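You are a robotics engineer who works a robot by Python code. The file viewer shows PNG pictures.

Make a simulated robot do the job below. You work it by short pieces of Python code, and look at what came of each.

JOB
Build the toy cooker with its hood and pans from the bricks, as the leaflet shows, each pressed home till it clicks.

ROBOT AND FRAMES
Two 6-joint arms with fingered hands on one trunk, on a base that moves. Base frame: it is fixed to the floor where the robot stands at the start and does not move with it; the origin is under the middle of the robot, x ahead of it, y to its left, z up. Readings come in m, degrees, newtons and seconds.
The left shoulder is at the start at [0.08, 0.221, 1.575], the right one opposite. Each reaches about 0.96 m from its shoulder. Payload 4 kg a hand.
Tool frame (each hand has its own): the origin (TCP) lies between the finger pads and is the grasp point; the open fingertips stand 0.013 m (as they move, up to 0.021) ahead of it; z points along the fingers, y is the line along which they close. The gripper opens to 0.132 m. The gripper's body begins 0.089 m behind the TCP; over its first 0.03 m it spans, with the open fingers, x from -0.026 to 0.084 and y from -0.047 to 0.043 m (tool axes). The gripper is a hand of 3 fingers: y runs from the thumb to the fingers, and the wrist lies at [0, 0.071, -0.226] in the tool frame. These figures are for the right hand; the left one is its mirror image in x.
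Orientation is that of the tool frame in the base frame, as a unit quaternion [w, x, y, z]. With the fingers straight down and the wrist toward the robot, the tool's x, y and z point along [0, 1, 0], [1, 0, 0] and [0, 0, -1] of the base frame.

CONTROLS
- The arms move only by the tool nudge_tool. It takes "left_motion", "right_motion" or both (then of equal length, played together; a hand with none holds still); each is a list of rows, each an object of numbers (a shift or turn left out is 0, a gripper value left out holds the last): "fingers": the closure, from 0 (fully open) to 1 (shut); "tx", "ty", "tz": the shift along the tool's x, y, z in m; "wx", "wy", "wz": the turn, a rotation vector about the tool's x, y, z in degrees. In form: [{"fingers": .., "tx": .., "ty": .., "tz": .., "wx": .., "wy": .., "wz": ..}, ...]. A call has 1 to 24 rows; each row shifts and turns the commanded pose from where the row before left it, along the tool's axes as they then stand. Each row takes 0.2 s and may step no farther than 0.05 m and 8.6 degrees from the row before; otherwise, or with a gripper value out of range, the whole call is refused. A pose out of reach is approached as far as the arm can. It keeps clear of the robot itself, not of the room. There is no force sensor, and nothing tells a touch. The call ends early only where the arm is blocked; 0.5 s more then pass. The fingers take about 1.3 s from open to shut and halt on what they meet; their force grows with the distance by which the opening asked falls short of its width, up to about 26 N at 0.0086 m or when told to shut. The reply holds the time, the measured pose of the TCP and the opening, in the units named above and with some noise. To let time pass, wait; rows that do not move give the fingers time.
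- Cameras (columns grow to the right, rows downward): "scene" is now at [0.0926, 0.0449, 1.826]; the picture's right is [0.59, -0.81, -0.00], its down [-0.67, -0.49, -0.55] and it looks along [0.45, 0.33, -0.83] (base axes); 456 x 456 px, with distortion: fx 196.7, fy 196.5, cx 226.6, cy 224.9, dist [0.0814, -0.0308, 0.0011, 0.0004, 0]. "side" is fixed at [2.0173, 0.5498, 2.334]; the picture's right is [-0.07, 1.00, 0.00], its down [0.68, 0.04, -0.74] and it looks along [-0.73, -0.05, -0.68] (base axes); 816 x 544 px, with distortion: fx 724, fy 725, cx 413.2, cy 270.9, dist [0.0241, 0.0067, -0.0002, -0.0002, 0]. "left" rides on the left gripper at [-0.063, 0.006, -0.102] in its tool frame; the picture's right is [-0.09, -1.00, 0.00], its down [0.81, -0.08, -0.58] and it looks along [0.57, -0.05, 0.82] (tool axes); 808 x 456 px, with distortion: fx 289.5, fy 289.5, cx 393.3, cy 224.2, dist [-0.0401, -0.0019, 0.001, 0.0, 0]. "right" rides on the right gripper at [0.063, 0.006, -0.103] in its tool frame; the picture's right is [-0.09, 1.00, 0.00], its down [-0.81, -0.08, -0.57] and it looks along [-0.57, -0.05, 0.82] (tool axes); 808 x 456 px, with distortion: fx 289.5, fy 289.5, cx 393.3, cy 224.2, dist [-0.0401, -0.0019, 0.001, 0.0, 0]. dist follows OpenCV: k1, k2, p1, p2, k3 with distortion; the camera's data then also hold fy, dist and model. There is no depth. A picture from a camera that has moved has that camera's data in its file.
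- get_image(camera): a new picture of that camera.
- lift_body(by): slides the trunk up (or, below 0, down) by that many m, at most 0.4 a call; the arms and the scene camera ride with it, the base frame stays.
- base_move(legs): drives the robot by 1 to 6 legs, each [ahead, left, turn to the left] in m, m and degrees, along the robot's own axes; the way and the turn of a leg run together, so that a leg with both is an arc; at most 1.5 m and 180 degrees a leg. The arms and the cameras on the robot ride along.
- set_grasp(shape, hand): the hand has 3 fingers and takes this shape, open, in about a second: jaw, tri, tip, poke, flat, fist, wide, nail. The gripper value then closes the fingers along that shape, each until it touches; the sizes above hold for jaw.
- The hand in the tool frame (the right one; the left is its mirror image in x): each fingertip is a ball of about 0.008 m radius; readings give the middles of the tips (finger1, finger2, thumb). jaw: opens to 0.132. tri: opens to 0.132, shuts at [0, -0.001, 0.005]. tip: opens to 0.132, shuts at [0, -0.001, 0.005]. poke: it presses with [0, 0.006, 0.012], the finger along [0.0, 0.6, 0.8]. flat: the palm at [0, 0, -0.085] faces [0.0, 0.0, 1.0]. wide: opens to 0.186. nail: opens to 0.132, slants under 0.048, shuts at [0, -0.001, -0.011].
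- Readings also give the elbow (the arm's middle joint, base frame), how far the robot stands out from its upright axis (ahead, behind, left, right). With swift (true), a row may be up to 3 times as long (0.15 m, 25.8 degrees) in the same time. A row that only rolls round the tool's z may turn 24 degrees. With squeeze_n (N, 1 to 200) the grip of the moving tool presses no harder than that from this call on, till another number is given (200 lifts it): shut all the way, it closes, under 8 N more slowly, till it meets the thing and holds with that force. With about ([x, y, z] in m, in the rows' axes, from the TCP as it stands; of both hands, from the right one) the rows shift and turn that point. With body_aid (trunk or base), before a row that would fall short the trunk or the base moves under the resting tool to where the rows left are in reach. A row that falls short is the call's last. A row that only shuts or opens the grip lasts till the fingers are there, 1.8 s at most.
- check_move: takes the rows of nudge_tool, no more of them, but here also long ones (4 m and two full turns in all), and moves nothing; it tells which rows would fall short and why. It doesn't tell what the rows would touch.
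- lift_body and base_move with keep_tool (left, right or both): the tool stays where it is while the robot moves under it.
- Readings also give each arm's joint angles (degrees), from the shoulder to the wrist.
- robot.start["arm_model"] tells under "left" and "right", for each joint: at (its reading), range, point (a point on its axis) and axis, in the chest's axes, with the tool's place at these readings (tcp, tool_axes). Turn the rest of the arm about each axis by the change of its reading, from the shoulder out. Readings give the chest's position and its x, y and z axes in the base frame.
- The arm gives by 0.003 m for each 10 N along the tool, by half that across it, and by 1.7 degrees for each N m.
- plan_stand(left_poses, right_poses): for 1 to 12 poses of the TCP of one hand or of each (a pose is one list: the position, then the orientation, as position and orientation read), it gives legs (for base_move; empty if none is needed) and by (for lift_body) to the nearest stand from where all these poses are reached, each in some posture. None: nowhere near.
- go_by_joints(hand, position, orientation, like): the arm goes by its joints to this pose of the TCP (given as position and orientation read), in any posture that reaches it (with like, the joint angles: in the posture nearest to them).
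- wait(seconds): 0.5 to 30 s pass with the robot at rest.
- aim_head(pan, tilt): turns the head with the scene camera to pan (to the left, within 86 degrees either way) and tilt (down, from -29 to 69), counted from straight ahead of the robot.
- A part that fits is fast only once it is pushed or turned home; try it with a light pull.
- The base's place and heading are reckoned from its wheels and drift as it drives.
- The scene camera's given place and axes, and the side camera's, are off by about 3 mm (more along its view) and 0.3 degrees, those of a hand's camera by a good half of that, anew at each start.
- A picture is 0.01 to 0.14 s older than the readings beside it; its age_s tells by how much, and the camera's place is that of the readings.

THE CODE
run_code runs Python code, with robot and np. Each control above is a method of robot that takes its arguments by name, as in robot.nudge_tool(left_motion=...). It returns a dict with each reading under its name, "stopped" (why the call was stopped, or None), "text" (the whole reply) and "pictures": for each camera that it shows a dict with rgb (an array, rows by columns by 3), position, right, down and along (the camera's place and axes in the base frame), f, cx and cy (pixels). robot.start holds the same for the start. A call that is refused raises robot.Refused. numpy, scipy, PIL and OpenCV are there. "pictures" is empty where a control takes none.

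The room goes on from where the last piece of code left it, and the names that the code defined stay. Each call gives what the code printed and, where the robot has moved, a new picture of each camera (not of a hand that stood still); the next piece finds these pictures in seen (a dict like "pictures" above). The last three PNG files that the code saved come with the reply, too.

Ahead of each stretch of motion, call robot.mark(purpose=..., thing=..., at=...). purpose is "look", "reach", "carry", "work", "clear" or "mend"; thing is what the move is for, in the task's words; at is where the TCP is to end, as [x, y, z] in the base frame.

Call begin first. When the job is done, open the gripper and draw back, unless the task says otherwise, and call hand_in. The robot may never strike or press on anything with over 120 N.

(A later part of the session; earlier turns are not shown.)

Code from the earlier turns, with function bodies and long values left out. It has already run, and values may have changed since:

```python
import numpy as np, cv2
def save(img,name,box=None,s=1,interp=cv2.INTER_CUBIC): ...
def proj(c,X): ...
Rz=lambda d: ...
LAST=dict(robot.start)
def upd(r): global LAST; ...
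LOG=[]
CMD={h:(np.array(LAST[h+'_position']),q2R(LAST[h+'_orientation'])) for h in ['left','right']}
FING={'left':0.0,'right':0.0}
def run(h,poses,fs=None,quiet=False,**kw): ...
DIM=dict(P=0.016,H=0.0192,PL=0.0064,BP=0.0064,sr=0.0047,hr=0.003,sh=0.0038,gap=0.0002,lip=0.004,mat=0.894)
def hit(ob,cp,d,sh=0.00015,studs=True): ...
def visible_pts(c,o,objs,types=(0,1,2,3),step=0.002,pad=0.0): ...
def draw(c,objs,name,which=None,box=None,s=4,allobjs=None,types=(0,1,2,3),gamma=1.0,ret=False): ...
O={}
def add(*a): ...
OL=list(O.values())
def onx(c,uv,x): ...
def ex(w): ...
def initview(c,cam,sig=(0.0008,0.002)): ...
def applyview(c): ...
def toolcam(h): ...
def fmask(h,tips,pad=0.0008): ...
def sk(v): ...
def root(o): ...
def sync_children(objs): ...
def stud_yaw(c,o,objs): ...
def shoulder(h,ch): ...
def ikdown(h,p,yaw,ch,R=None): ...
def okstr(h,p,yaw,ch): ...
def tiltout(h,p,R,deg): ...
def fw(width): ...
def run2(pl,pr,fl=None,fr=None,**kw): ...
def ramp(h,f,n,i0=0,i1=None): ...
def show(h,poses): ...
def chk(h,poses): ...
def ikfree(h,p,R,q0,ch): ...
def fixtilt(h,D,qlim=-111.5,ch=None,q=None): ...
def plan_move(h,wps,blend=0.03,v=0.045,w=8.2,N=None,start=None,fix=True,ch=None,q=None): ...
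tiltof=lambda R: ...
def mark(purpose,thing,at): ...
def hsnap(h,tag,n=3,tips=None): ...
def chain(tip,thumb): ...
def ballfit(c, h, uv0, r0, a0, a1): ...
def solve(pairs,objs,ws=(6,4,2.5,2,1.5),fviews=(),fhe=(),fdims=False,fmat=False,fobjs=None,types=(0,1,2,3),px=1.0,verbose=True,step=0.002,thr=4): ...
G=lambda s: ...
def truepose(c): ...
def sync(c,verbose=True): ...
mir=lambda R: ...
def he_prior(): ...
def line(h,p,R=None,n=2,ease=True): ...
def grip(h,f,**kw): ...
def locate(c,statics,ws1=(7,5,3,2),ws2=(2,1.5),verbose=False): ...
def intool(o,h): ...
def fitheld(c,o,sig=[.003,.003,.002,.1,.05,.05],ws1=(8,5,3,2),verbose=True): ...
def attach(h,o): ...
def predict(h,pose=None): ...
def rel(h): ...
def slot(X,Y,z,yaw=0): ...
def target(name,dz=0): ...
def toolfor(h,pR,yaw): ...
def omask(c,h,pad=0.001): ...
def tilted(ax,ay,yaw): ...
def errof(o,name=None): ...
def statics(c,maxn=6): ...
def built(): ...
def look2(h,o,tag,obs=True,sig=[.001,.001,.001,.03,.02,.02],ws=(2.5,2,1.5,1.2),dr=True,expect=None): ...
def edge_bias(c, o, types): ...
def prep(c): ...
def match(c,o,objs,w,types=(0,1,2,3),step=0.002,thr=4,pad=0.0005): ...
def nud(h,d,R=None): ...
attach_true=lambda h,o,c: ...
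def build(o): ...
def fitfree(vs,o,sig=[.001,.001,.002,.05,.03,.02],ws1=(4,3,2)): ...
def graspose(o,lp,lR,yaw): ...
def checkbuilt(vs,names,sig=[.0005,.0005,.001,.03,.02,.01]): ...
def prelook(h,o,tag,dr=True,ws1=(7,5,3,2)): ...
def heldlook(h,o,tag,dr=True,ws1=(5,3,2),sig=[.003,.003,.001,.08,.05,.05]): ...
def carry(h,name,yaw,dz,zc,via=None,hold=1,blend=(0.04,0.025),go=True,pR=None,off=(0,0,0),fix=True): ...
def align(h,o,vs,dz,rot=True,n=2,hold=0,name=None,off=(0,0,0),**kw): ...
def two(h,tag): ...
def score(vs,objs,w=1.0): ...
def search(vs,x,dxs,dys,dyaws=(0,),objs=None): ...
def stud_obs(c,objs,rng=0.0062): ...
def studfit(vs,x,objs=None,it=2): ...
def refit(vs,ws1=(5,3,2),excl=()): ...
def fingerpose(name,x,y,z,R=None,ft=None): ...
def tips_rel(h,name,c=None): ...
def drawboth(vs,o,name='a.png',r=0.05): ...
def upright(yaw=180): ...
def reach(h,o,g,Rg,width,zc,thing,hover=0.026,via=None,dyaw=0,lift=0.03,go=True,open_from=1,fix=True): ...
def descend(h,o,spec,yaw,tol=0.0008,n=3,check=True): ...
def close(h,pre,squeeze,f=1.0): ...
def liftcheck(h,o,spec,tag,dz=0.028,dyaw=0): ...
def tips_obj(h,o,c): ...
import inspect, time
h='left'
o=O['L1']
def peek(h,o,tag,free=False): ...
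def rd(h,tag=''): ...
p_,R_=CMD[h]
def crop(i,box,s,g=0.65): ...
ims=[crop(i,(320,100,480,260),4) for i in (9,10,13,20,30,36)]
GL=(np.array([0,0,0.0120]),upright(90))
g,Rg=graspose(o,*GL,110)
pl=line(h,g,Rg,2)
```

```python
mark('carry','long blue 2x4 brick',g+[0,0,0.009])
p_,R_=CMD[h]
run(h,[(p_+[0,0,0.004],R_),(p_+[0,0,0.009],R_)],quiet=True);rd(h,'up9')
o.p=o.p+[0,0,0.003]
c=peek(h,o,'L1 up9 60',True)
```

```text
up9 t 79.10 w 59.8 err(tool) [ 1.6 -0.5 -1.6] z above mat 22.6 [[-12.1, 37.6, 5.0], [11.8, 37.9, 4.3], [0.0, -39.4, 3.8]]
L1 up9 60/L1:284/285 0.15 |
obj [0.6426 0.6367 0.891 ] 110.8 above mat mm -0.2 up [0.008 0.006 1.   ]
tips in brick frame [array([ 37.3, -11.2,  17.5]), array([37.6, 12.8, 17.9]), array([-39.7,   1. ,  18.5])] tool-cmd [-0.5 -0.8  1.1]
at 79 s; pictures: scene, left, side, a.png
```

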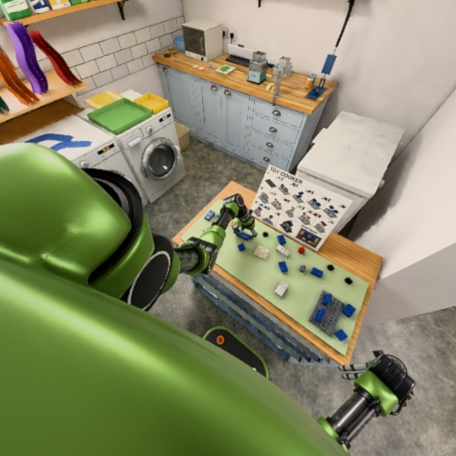

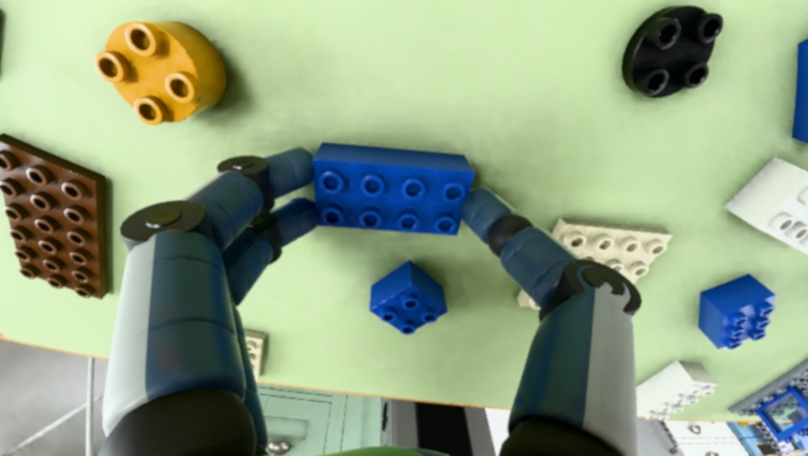

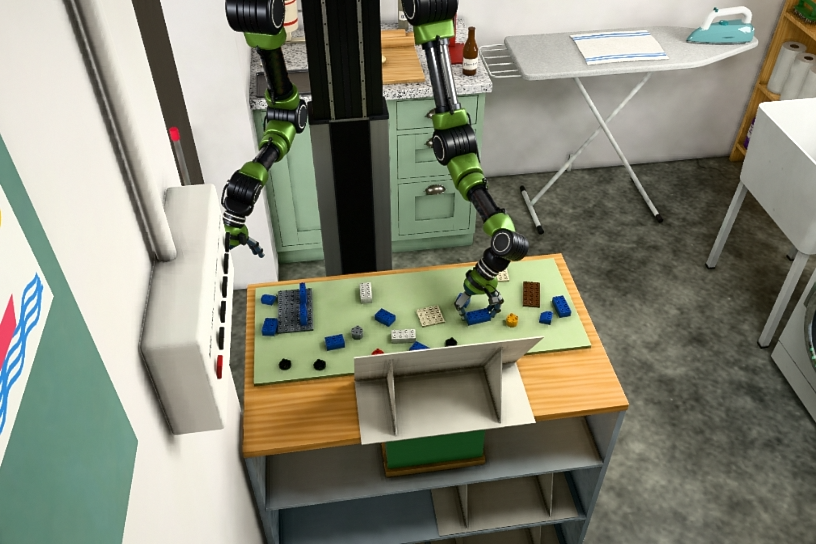

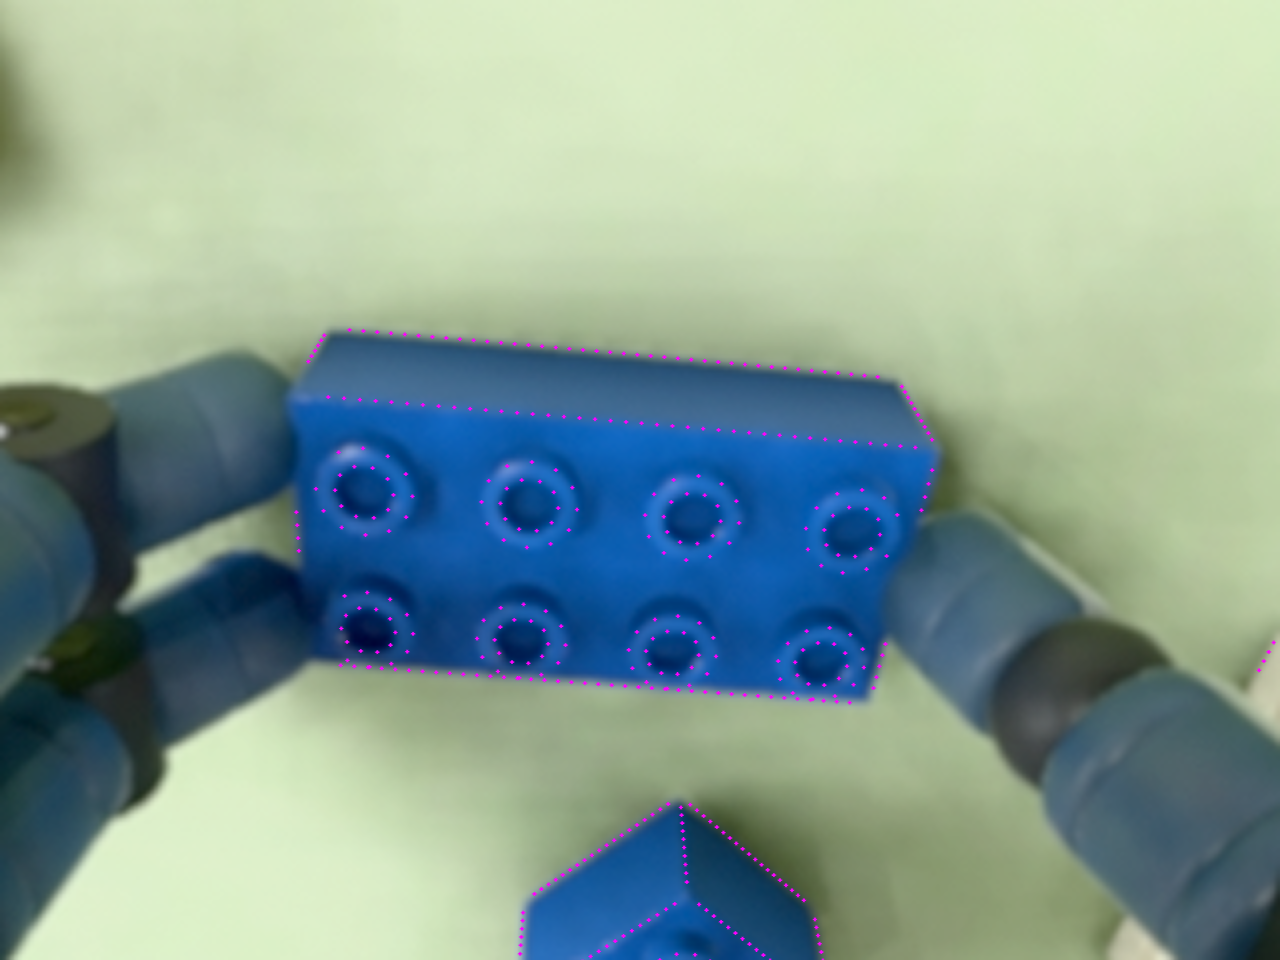

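```python
o.p[2]=DIM['mat'];o.R=Rz(o.yaw);sync(c)
GL=(np.array([0,0,0.0195]),upright(90));g,Rg=graspose(o,*GL,110);mark('mend','long blue 2x4 brick',g)
run(h,[(g,Rg)],None,quiet=True);rd(h,'down')
run(h,[CMD[h]],[fw(0.056)],quiet=True);rd(h,'56')
c=peek(h,o,'L1 mid 56')
```

```text
true-cmd mm [-0.55 -0.8   1.11] deg [-0.07 -0.11  0.13] | true-meas [ 0.79  0.2  -0.53]
down t 79.90 w 59.8 err(tool) [-0.6 -0.6 -1.2] z above mat 20.7 [[-12.1, 37.6, 5.0], [11.8, 37.9, 4.3], [0.0, -39.4, 3.8]]
56 t 80.90 w 56.7 err(tool) [-0.8  1.1 -1.9] z above mat 21.4 [[-12.6, 36.8, 4.3], [12.1, 37.2, 5.1], [0.3, -37.2, 3.8]]
L1 mid 56/L1:206/277 0.37 |
obj [0.643  0.6368 0.8913] 110.9 above mat mm -0.0 up [0. 0. 1.]
tips in brick frame [array([ 38. , -12.4,  16.9]), array([38.4, 12.3, 16. ]), array([-36. ,   0.6,  17.2])] tool-cmd [-0.2  1.1  1.6]
at 81 s; pictures: scene, left, side, a.png
```

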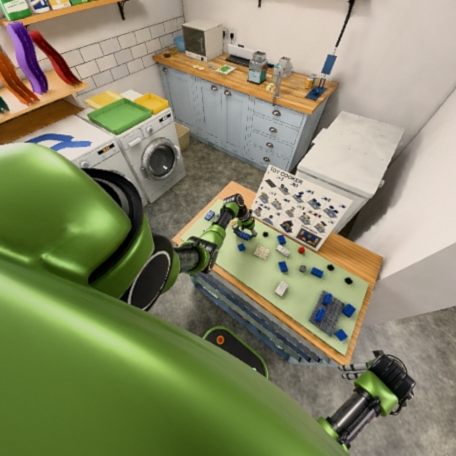

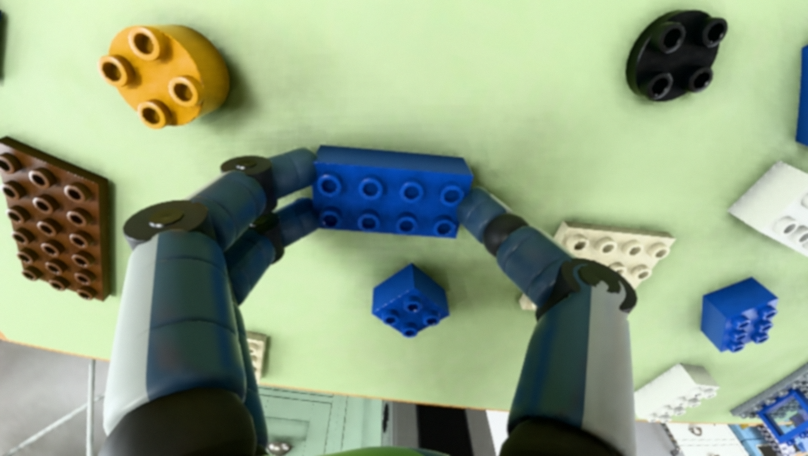

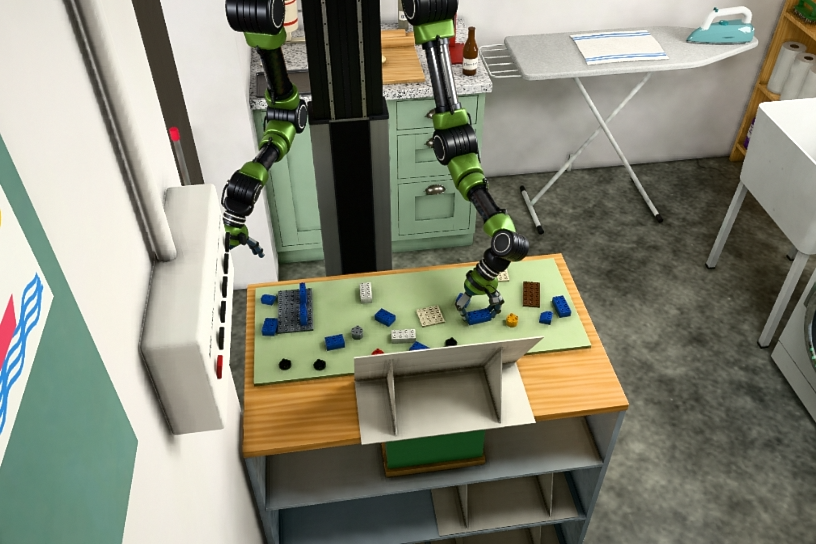

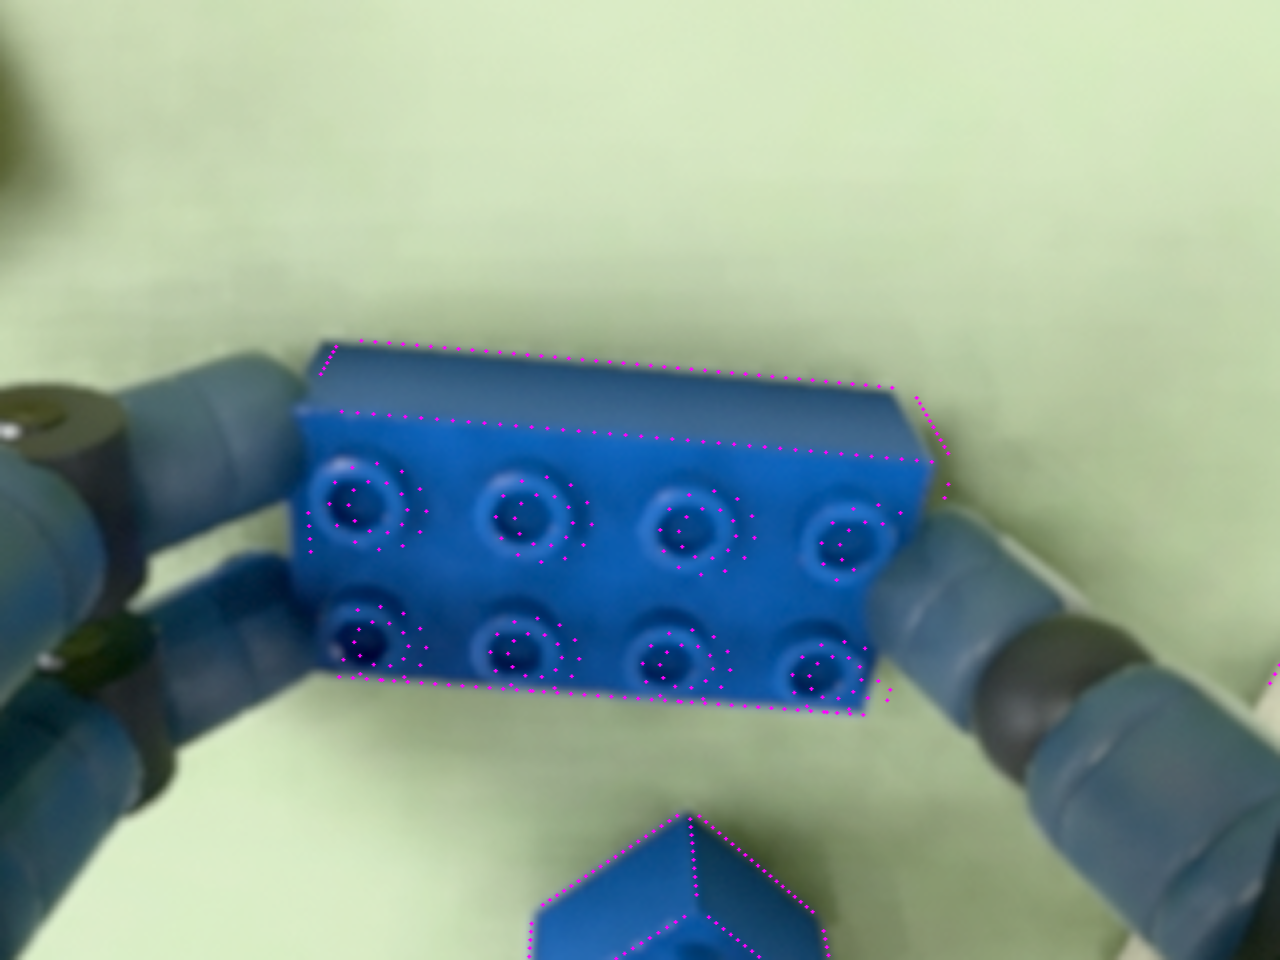

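```python
o.p=o.p+o.R[:,0]*0.002;solve([(c,[o])],OL,ws=(2,1.5,1.2),fobjs={o:None});tips_obj(h,o,c);print(o.p)
mark('carry','long blue 2x4 brick',g+[0,0,0.007])
p_,R_=CMD[h]
run(h,[(p_+[0,0,0.003],R_),(p_+[0,0,0.007],R_)],quiet=True);rd(h,'up7')
o.p=o.p+[0,0,0.003]
c=peek(h,o,'L1 up7 56',True)
```

```text
L1 mid 56/L1:268/269 0.23 |
tips in brick frame [array([ 35.8, -12.4,  16.9]), array([36.3, 12.3, 16. ]), array([-38.2,   0.6,  17.2])] tool-cmd [-0.2  1.1  1.6]
[0.6423 0.6388 0.8913]
up7 t 81.90 w 54.2 err(tool) [ 1.1  0.7 -2.3] z above mat 28.8 [[-12.2, 35.0, 5.2], [12.3, 35.5, 4.5], [-0.9, -35.0, 3.1]]
L1 up7 56/L1:277/278 0.17 |
obj [0.6421 0.6382 0.8909] 111.4 above mat mm -0.3 up [0.006 0.005 1.   ]
tips in brick frame [array([ 34.1, -12.1,  25. ]), array([34.9, 12.4, 25.5]), array([-35.8,  -0. ,  26.7])] tool-cmd [-0.5  0.7  3.1]
at 82 s; pictures: scene, left, side, a.png
```

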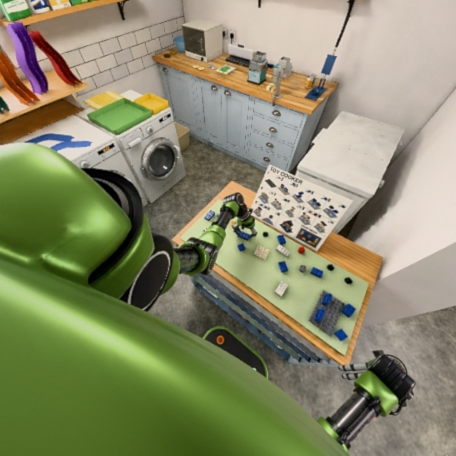

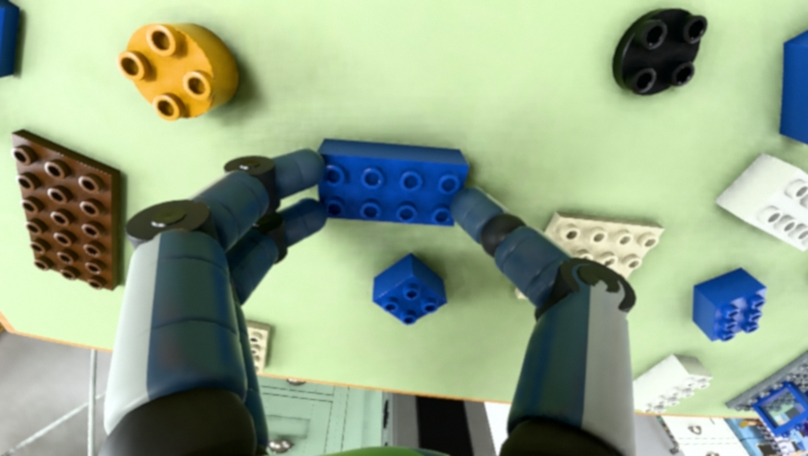

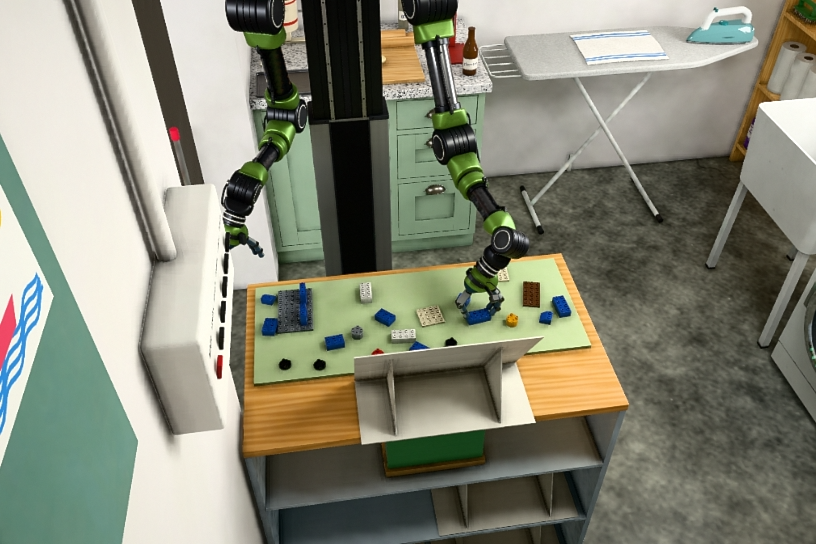

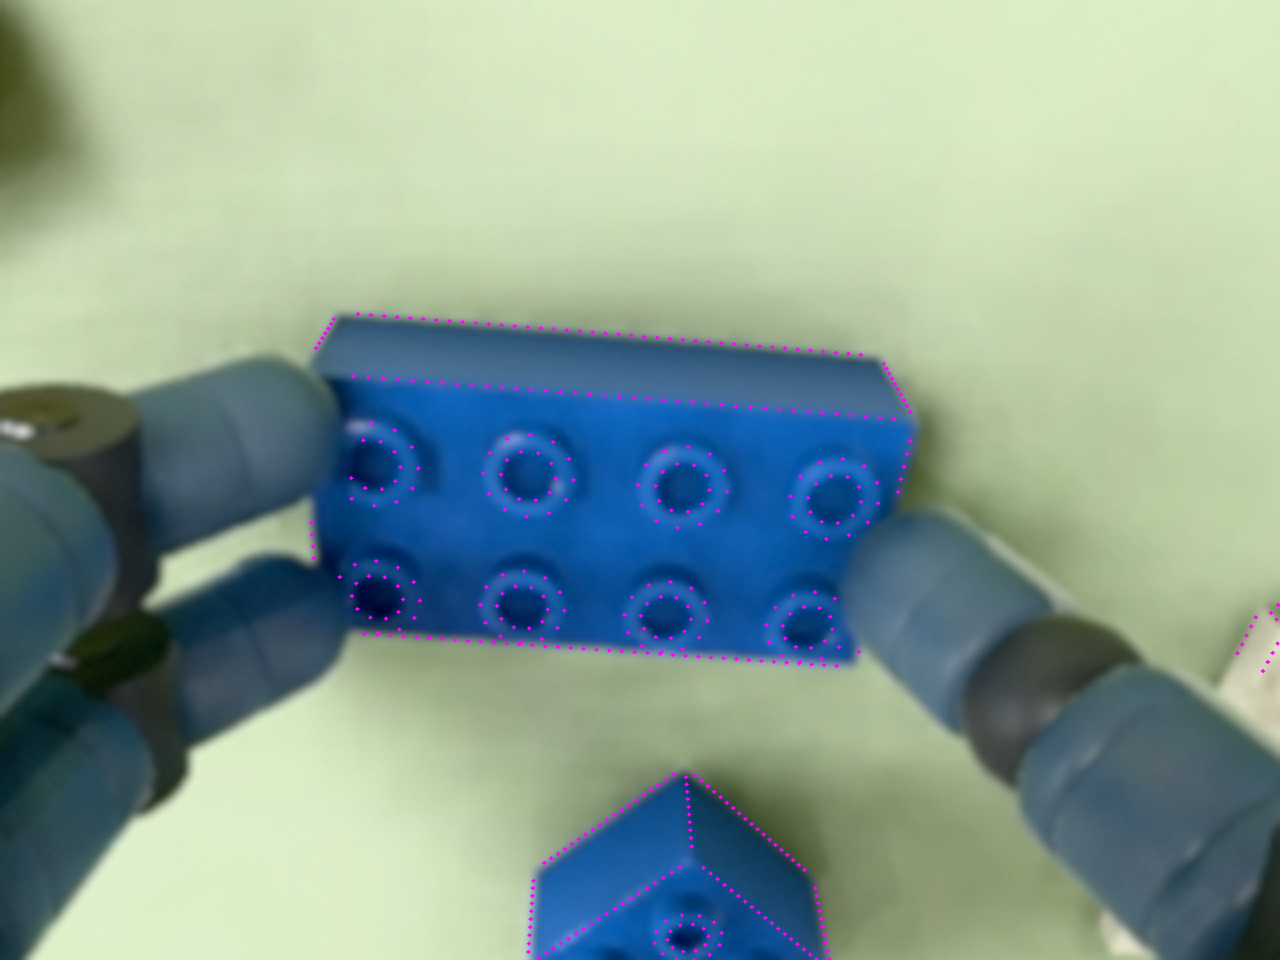

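```python
o.p[2]=DIM['mat'];o.R=Rz(o.yaw);p0=o.p.copy()
p_,R_=CMD[h];mark('mend','long blue 2x4 brick',p_+R_[:,0]*0.004)
run(h,[(p_+R_[:,0]*0.002,R_),(p_+R_[:,0]*0.004,R_)],quiet=True);rd(h,'side')
o.p=o.p+R_[:,0]*0.002
c=peek(h,o,'L1 side');print('brick moved (tool axes)',(R_.T@(o.p-p0)*1000).round(1))
t0=LAST['clock'];print(robot.wait(seconds=0.5)['clock']-t0)
```

```text
side t 82.90 w 55.8 err(tool) [ 0.4  0.4 -3.9] z above mat 30.4 [[-12.4, 37.0, 5.1], [11.6, 37.4, 5.2], [0.3, -36.0, 4.3]]
L1 side/L1:280/290 0.23 |
obj [0.6424 0.6382 0.8913] 111.3 above mat mm -0.0 up [0. 0. 1.]
tips in brick frame [array([35.8, -8.4, 24.1]), array([36.4, 15.6, 23.9]), array([-37.1,   4.9,  24.7])] tool-cmd [-0.1  0.3  2.6]
brick moved (tool axes) [-0.3 -0.1  0. ]
0.5
at 83 s; pictures: scene, left, side, a.png
```

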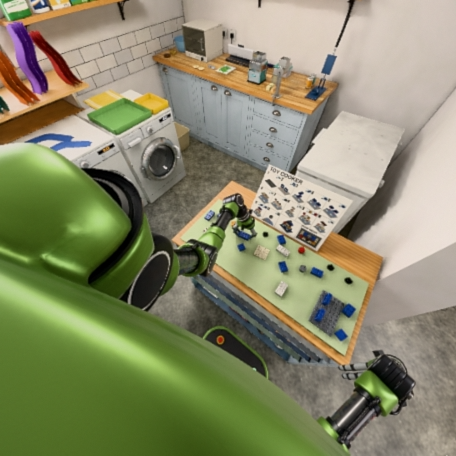

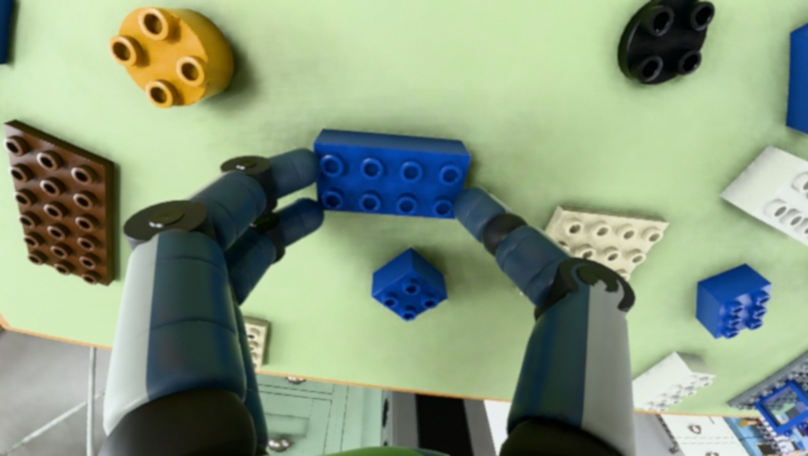

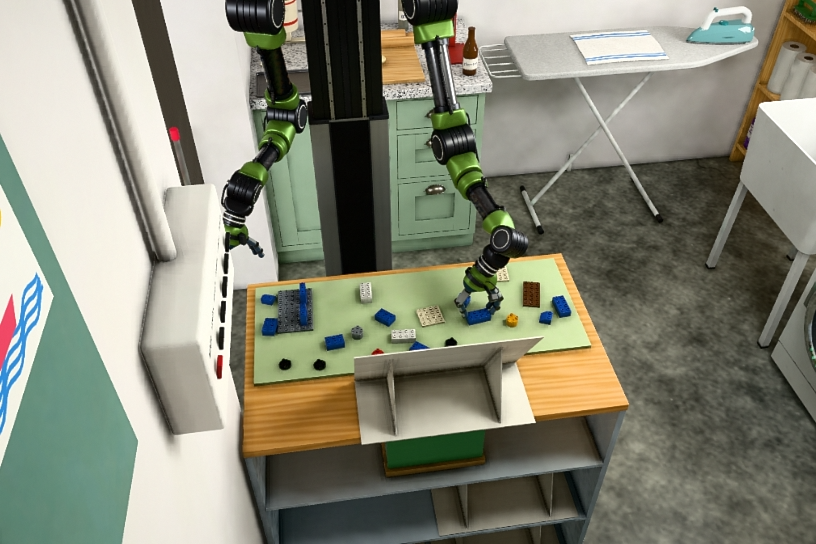

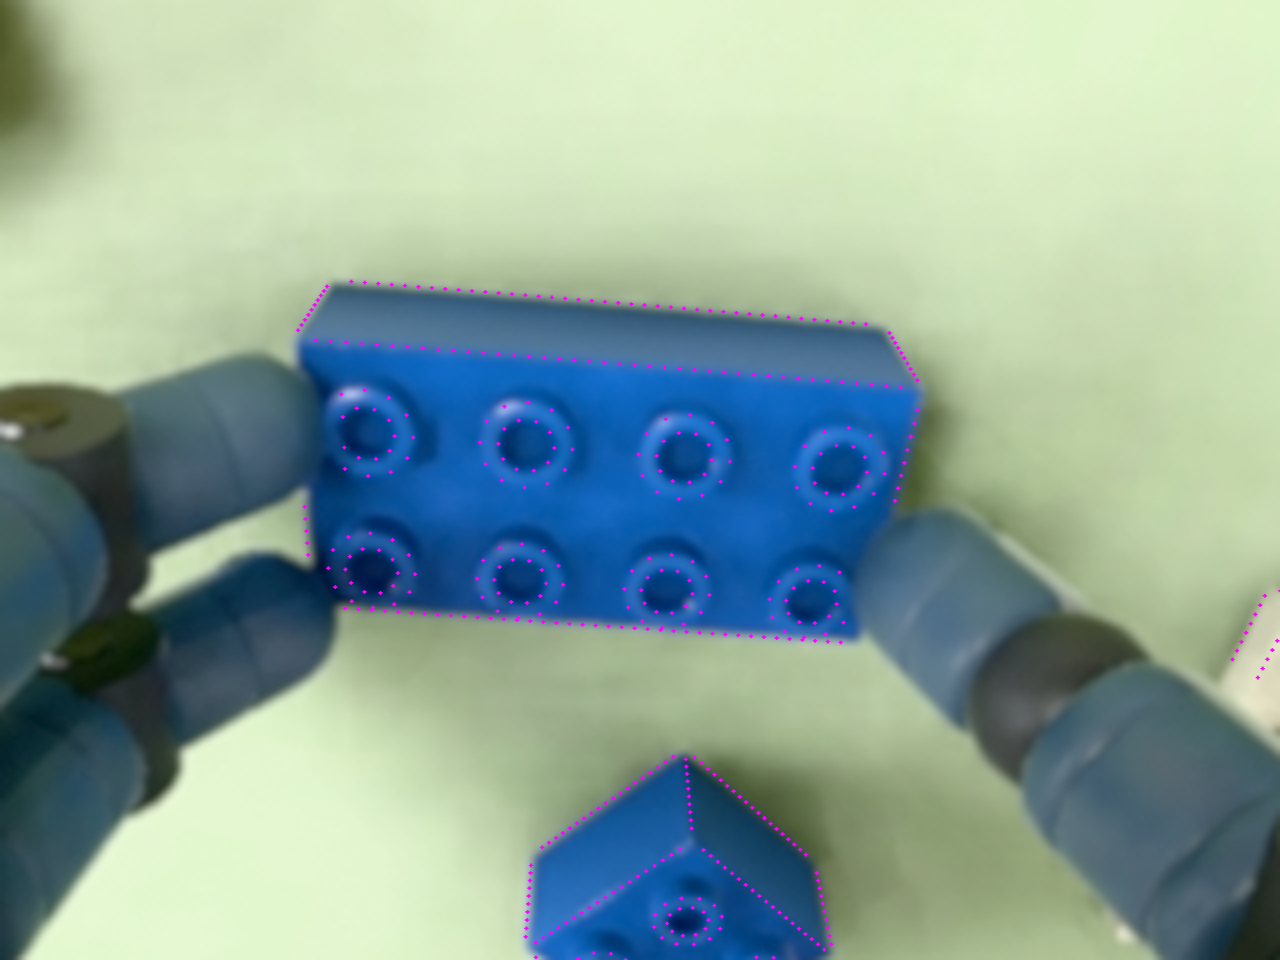

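```python
g,Rg=graspose(o,np.array([0,0,0.045]),upright(90),110);mark('mend','long blue 2x4 brick',g)
run(h,line(h,g,Rg,2),[fw(0.075),fw(0.09)],quiet=True);rd(h,'up')
r=upd(robot.set_grasp(shape='nail',hand='left'));FING[h]=0;rd(h,'nail open');print(r['text'])
NA={}
for w in (0.074,0.042):
    run(h,[CMD[h]],[fw(w)],quiet=True);rd(h,'nail %d'%(w*1000));NA[w]=hsnap(h,'nail %d'%(w*1000))
ims=[cv2.resize((255*(c['rgb'][100:400,180:640]/255.)**0.65).astype(np.uint8),None,fx=2,fy=2,interpolation=cv2.INTER_CUBIC) for c in NA.values()]
save(np.concatenate(ims,0),'a.png')
```

```text
up t 84.30 w 90.4 err(tool) [ 1.   0.7 -0.2] z above mat 45.2 [[-12.6, 52.8, 4.2], [12.4, 52.0, 5.8], [0.3, -53.3, 3.6]]
nail open t 85.20 w 132.2 err(tool) [ 0.6  0.8 -0. ] z above mat 45.0 [[-12.4, 72.1, 5.9], [12.3, 73.7, 6.7], [0.2, -75.4, 3.9]]
clock: 85.2
left_position: [0.6416, 0.6387, 0.9363]
left_orientation: [0.001, -0.181, 0.984, -0.001]
left_grip_width: 0.1322
left_shape: nail
left_fingertips: [[-0.0124, 0.0721, 0.0059], [0.0123, 0.0737, 0.0067], [0.0002, -0.0754, 0.0039]]
left_joint angles: [15.3, 21.6, 0.0, 61.7, 39.9, -88.8, 80.6]
left_elbow: [0.3159, 0.5497, 1.2401]
right_position: [0.5527, -0.0305, 0.964]
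right_orientation: [0.002, -0.499, 0.867, 0.002]
right_grip_width: 0.132
right_shape: jaw
right_fingertips: [[0.0128, 0.0733, 0.0058], [-0.0116, 0.0736, 0.0046], [0.0004, -0.0744, 0.0033]]
right_joint angles: [20.7, -22.0, 0.0, 114.5, -16.3, -55.6, -153.6]
right_elbow: [0.1495, 0.0575, 1.2125]
trunk travel left (down, up): [-0.828, 0.012]
robot x, y, heading: [0.1301, 0.2424, 11.8]
stands out: [0.672, 0.29, 0.419, 0.42]
chest position: [0.1325, 0.2394, 1.576]
chest axes: [[0.9784, 0.2068, -0.0018], [-0.2068, 0.9784, -0.0002], [0.0017, 0.0006, 1.0]]
head pan, tilt: [36.2, 56.2]
nail 74 t 86.50 w 71.9 err(tool) [ 0.6  0.8 -0.1] z above mat 45.1 [[-12.2, 43.1, 4.7], [11.7, 42.8, 4.5], [-0.2, -42.4, 4.4]]
nail 42 t 88.00 w 41.1 err(tool) [ 0.6  0.8 -0. ] z above mat 45.0 [[-11.6, 29.1, -11.6], [11.8, 28.9, -11.3], [0.2, -30.1, -11.6]]
at 88 s; pictures: scene, left, side, a.png
```

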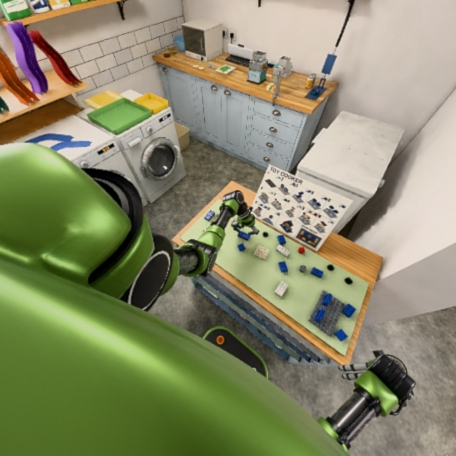

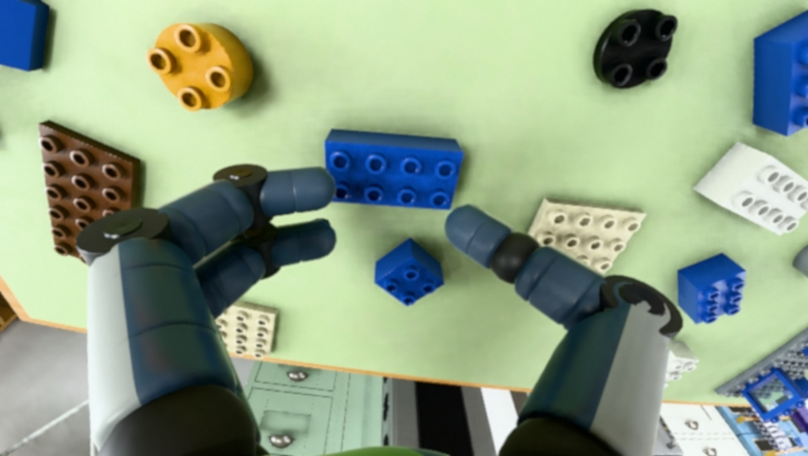

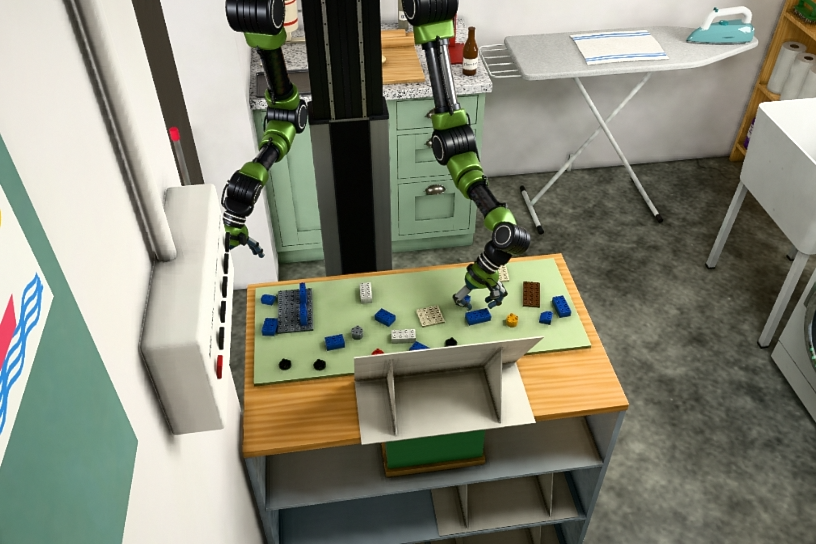

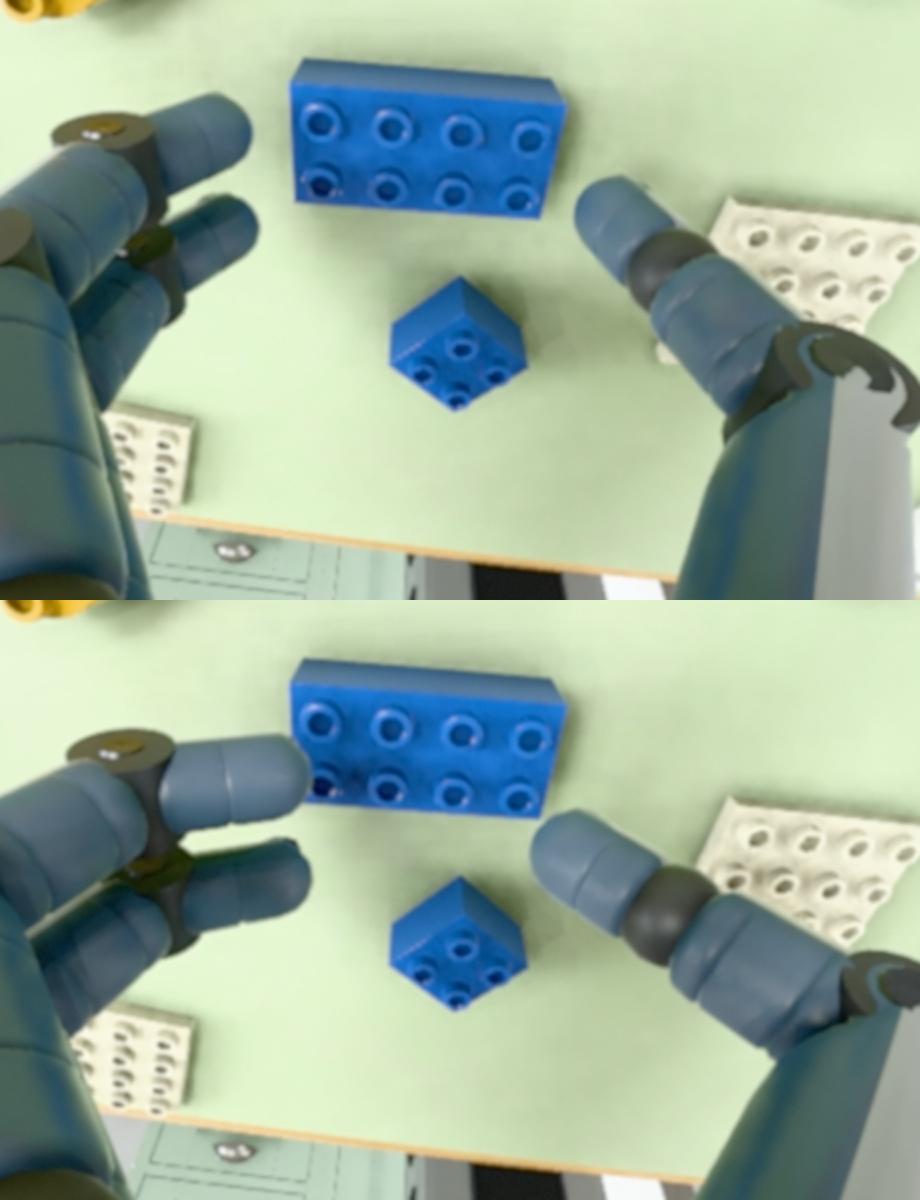

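```python
for w in (0.048,0.053,0.058,0.063,0.068):
    run(h,[CMD[h]],[fw(w)],quiet=True);rd(h,'nail %d'%(w*1000));NA[w]=hsnap(h,'nail %d'%(w*1000))
ims=[cv2.resize((255*(NA[w]['rgb'][140:300,220:600]/255.)**0.6).astype(np.uint8),None,fx=2.5,fy=2.5,interpolation=cv2.INTER_CUBIC) for w in (0.042,0.048,0.053,0.058,0.063,0.068)]
save(np.concatenate([np.concatenate(ims[:3],0),np.concatenate(ims[3:],0)],1),'a.png')
```

```text
nail 48 t 88.50 w 46.9 err(tool) [ 0.6  0.8 -0. ] z above mat 45.0 [[-12.0, 32.4, -9.8], [11.7, 31.5, -10.2], [0.3, -32.8, -11.2]]
nail 53 t 89.10 w 52.7 err(tool) [ 0.6  0.8 -0. ] z above mat 45.0 [[-11.3, 35.1, -7.1], [11.7, 34.8, -7.9], [0.4, -36.2, -9.0]]
nail 58 t 89.70 w 57.8 err(tool) [ 0.6  0.8 -0. ] z above mat 45.0 [[-11.6, 36.8, -3.8], [12.3, 37.0, -4.1], [0.4, -37.5, -5.4]]
nail 63 t 90.30 w 62.7 err(tool) [ 0.6  0.8 -0. ] z above mat 45.0 [[-12.0, 40.1, -0.8], [11.3, 39.9, -0.7], [0.3, -40.5, -2.1]]
nail 68 t 91.00 w 67.8 err(tool) [ 0.6  0.8 -0. ] z above mat 45.0 [[-11.9, 42.3, 2.3], [12.6, 43.2, 1.0], [0.3, -43.5, 1.4]]
at 91 s; pictures: scene, left, side, a.png
```

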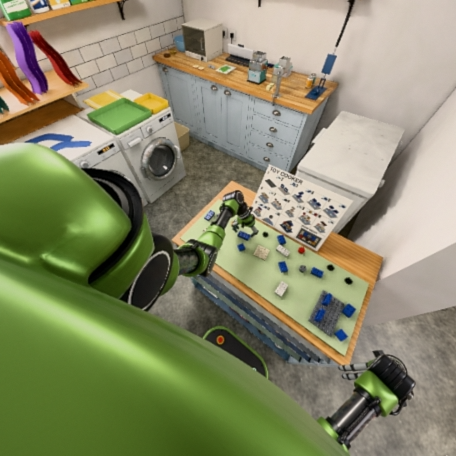

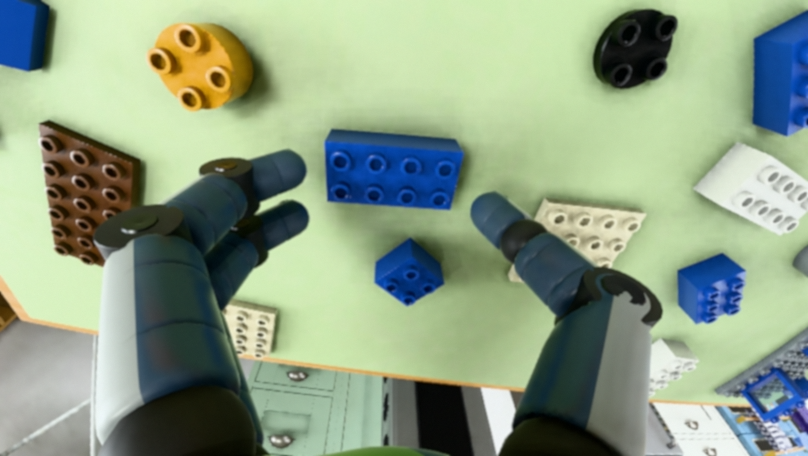

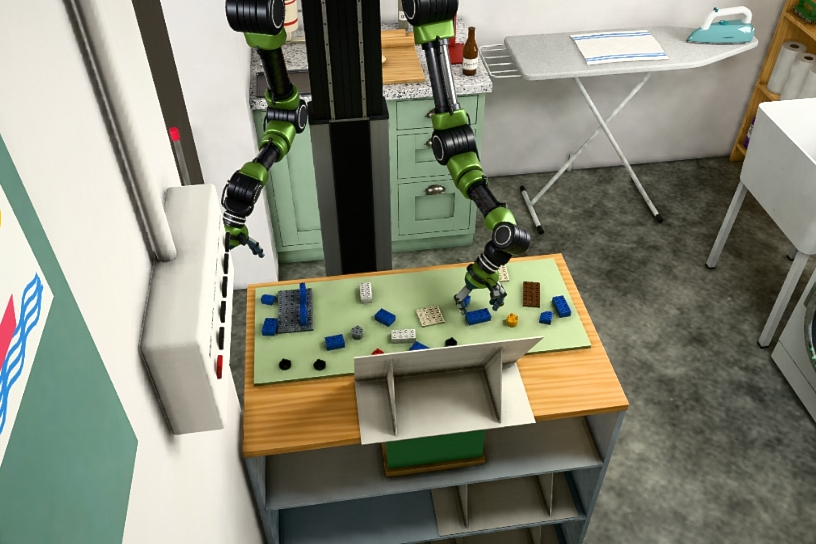

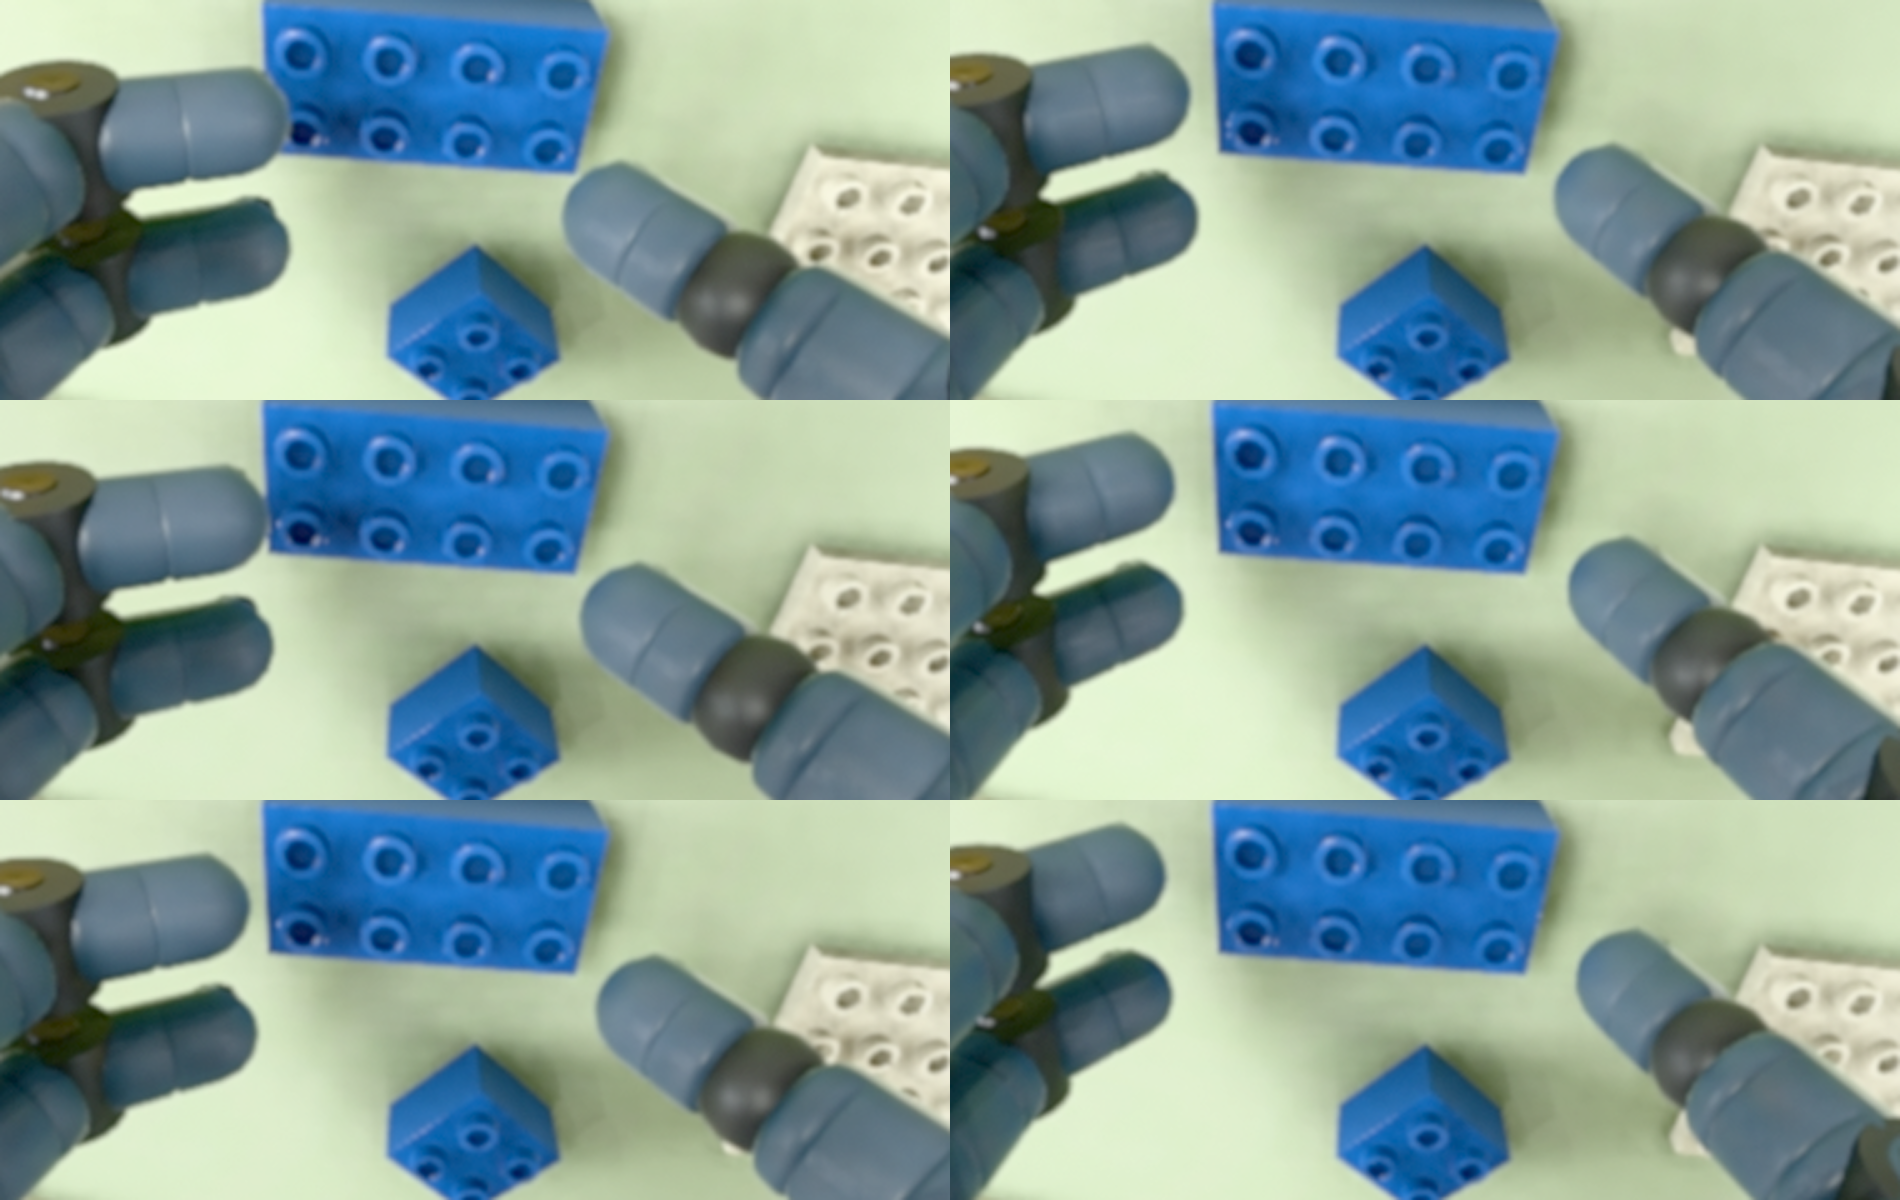

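```python
def tipz(w,thumb=False): return float(np.interp(w,[0,0.042,0.047,0.053,0.058,0.063,0.068,0.072,0.132],[-11.3,-11.6,-11.2,-9,-5.4,-2.1,1.4,4,4] if thumb else [-11.3,-11.5,-10,-7.5,-4,-0.75,1.9,4.7,5]))/1000
o.p[2]=DIM['mat'];o.R=Rz(o.yaw)
c=prelook(h,o,'L1 nail pre',dr=False)
def gp(o,zb,w,yaw,lR=upright(90)): return graspose(o,np.array([0,0,zb+tipz(w)]),lR,yaw)
zb=0.0130
mark('reach','long blue 2x4 brick',gp(o,zb,0.05,110)[0])
pl=line(h,*gp(o,zb+0.001,0.068,110),3)
run(h,pl+[gp(o,zb,w,110) for w in (0.062,0.056)],[None]*3+[fw(0.062),fw(0.056)],quiet=True);rd(h,'56')
run(h,[gp(o,zb,0.052,110)],[fw(0.050)],quiet=True);rd(h,'50')
c=peek(h,o,'L1 nail 50')
```

```text
L1 nail pre/L1:302/317 0.20 |
L1 [0.6426 0.6381 0.8913] yaw 111.22 moved mm [ 0.2 -0.1 -0. ] deg -0.0 dl [ 1.  -0.1  1.1 -1.4 -0.1  0.4]
true-cmd mm [-0.44 -0.14 -0.76] deg [-0.1  -0.06 -0.51] | true-meas [ 0.35 -0.65 -0.8 ]
56 t 92.60 w 60.8 err(tool) [-1.8  2.5 -2.7] z above mat 10.3 [[-11.9, 36.4, -2.3], [11.4, 36.4, -2.1], [0.4, -33.9, -3.6]]
50 t 93.40 w 57.1 err(tool) [ 0.7  2.2 -2.9] z above mat 8.0 [[-12.1, 35.2, -4.4], [12.1, 35.9, -4.2], [0.7, -31.0, -6.5]]
L1 nail 50/L1:128/239 0.38 |
obj [0.6415 0.6387 0.8913] 110.7 above mat mm 0.0 up [0. 0. 1.]
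tips in brick frame [array([ 36.6, -12.9,  11.5]), array([37. , 11.3, 11.2]), array([-29.8,  -0.7,  13.3])] tool-cmd [-0.4  2.1  1.8]
at 93 s; pictures: scene, left, side, a.png
```

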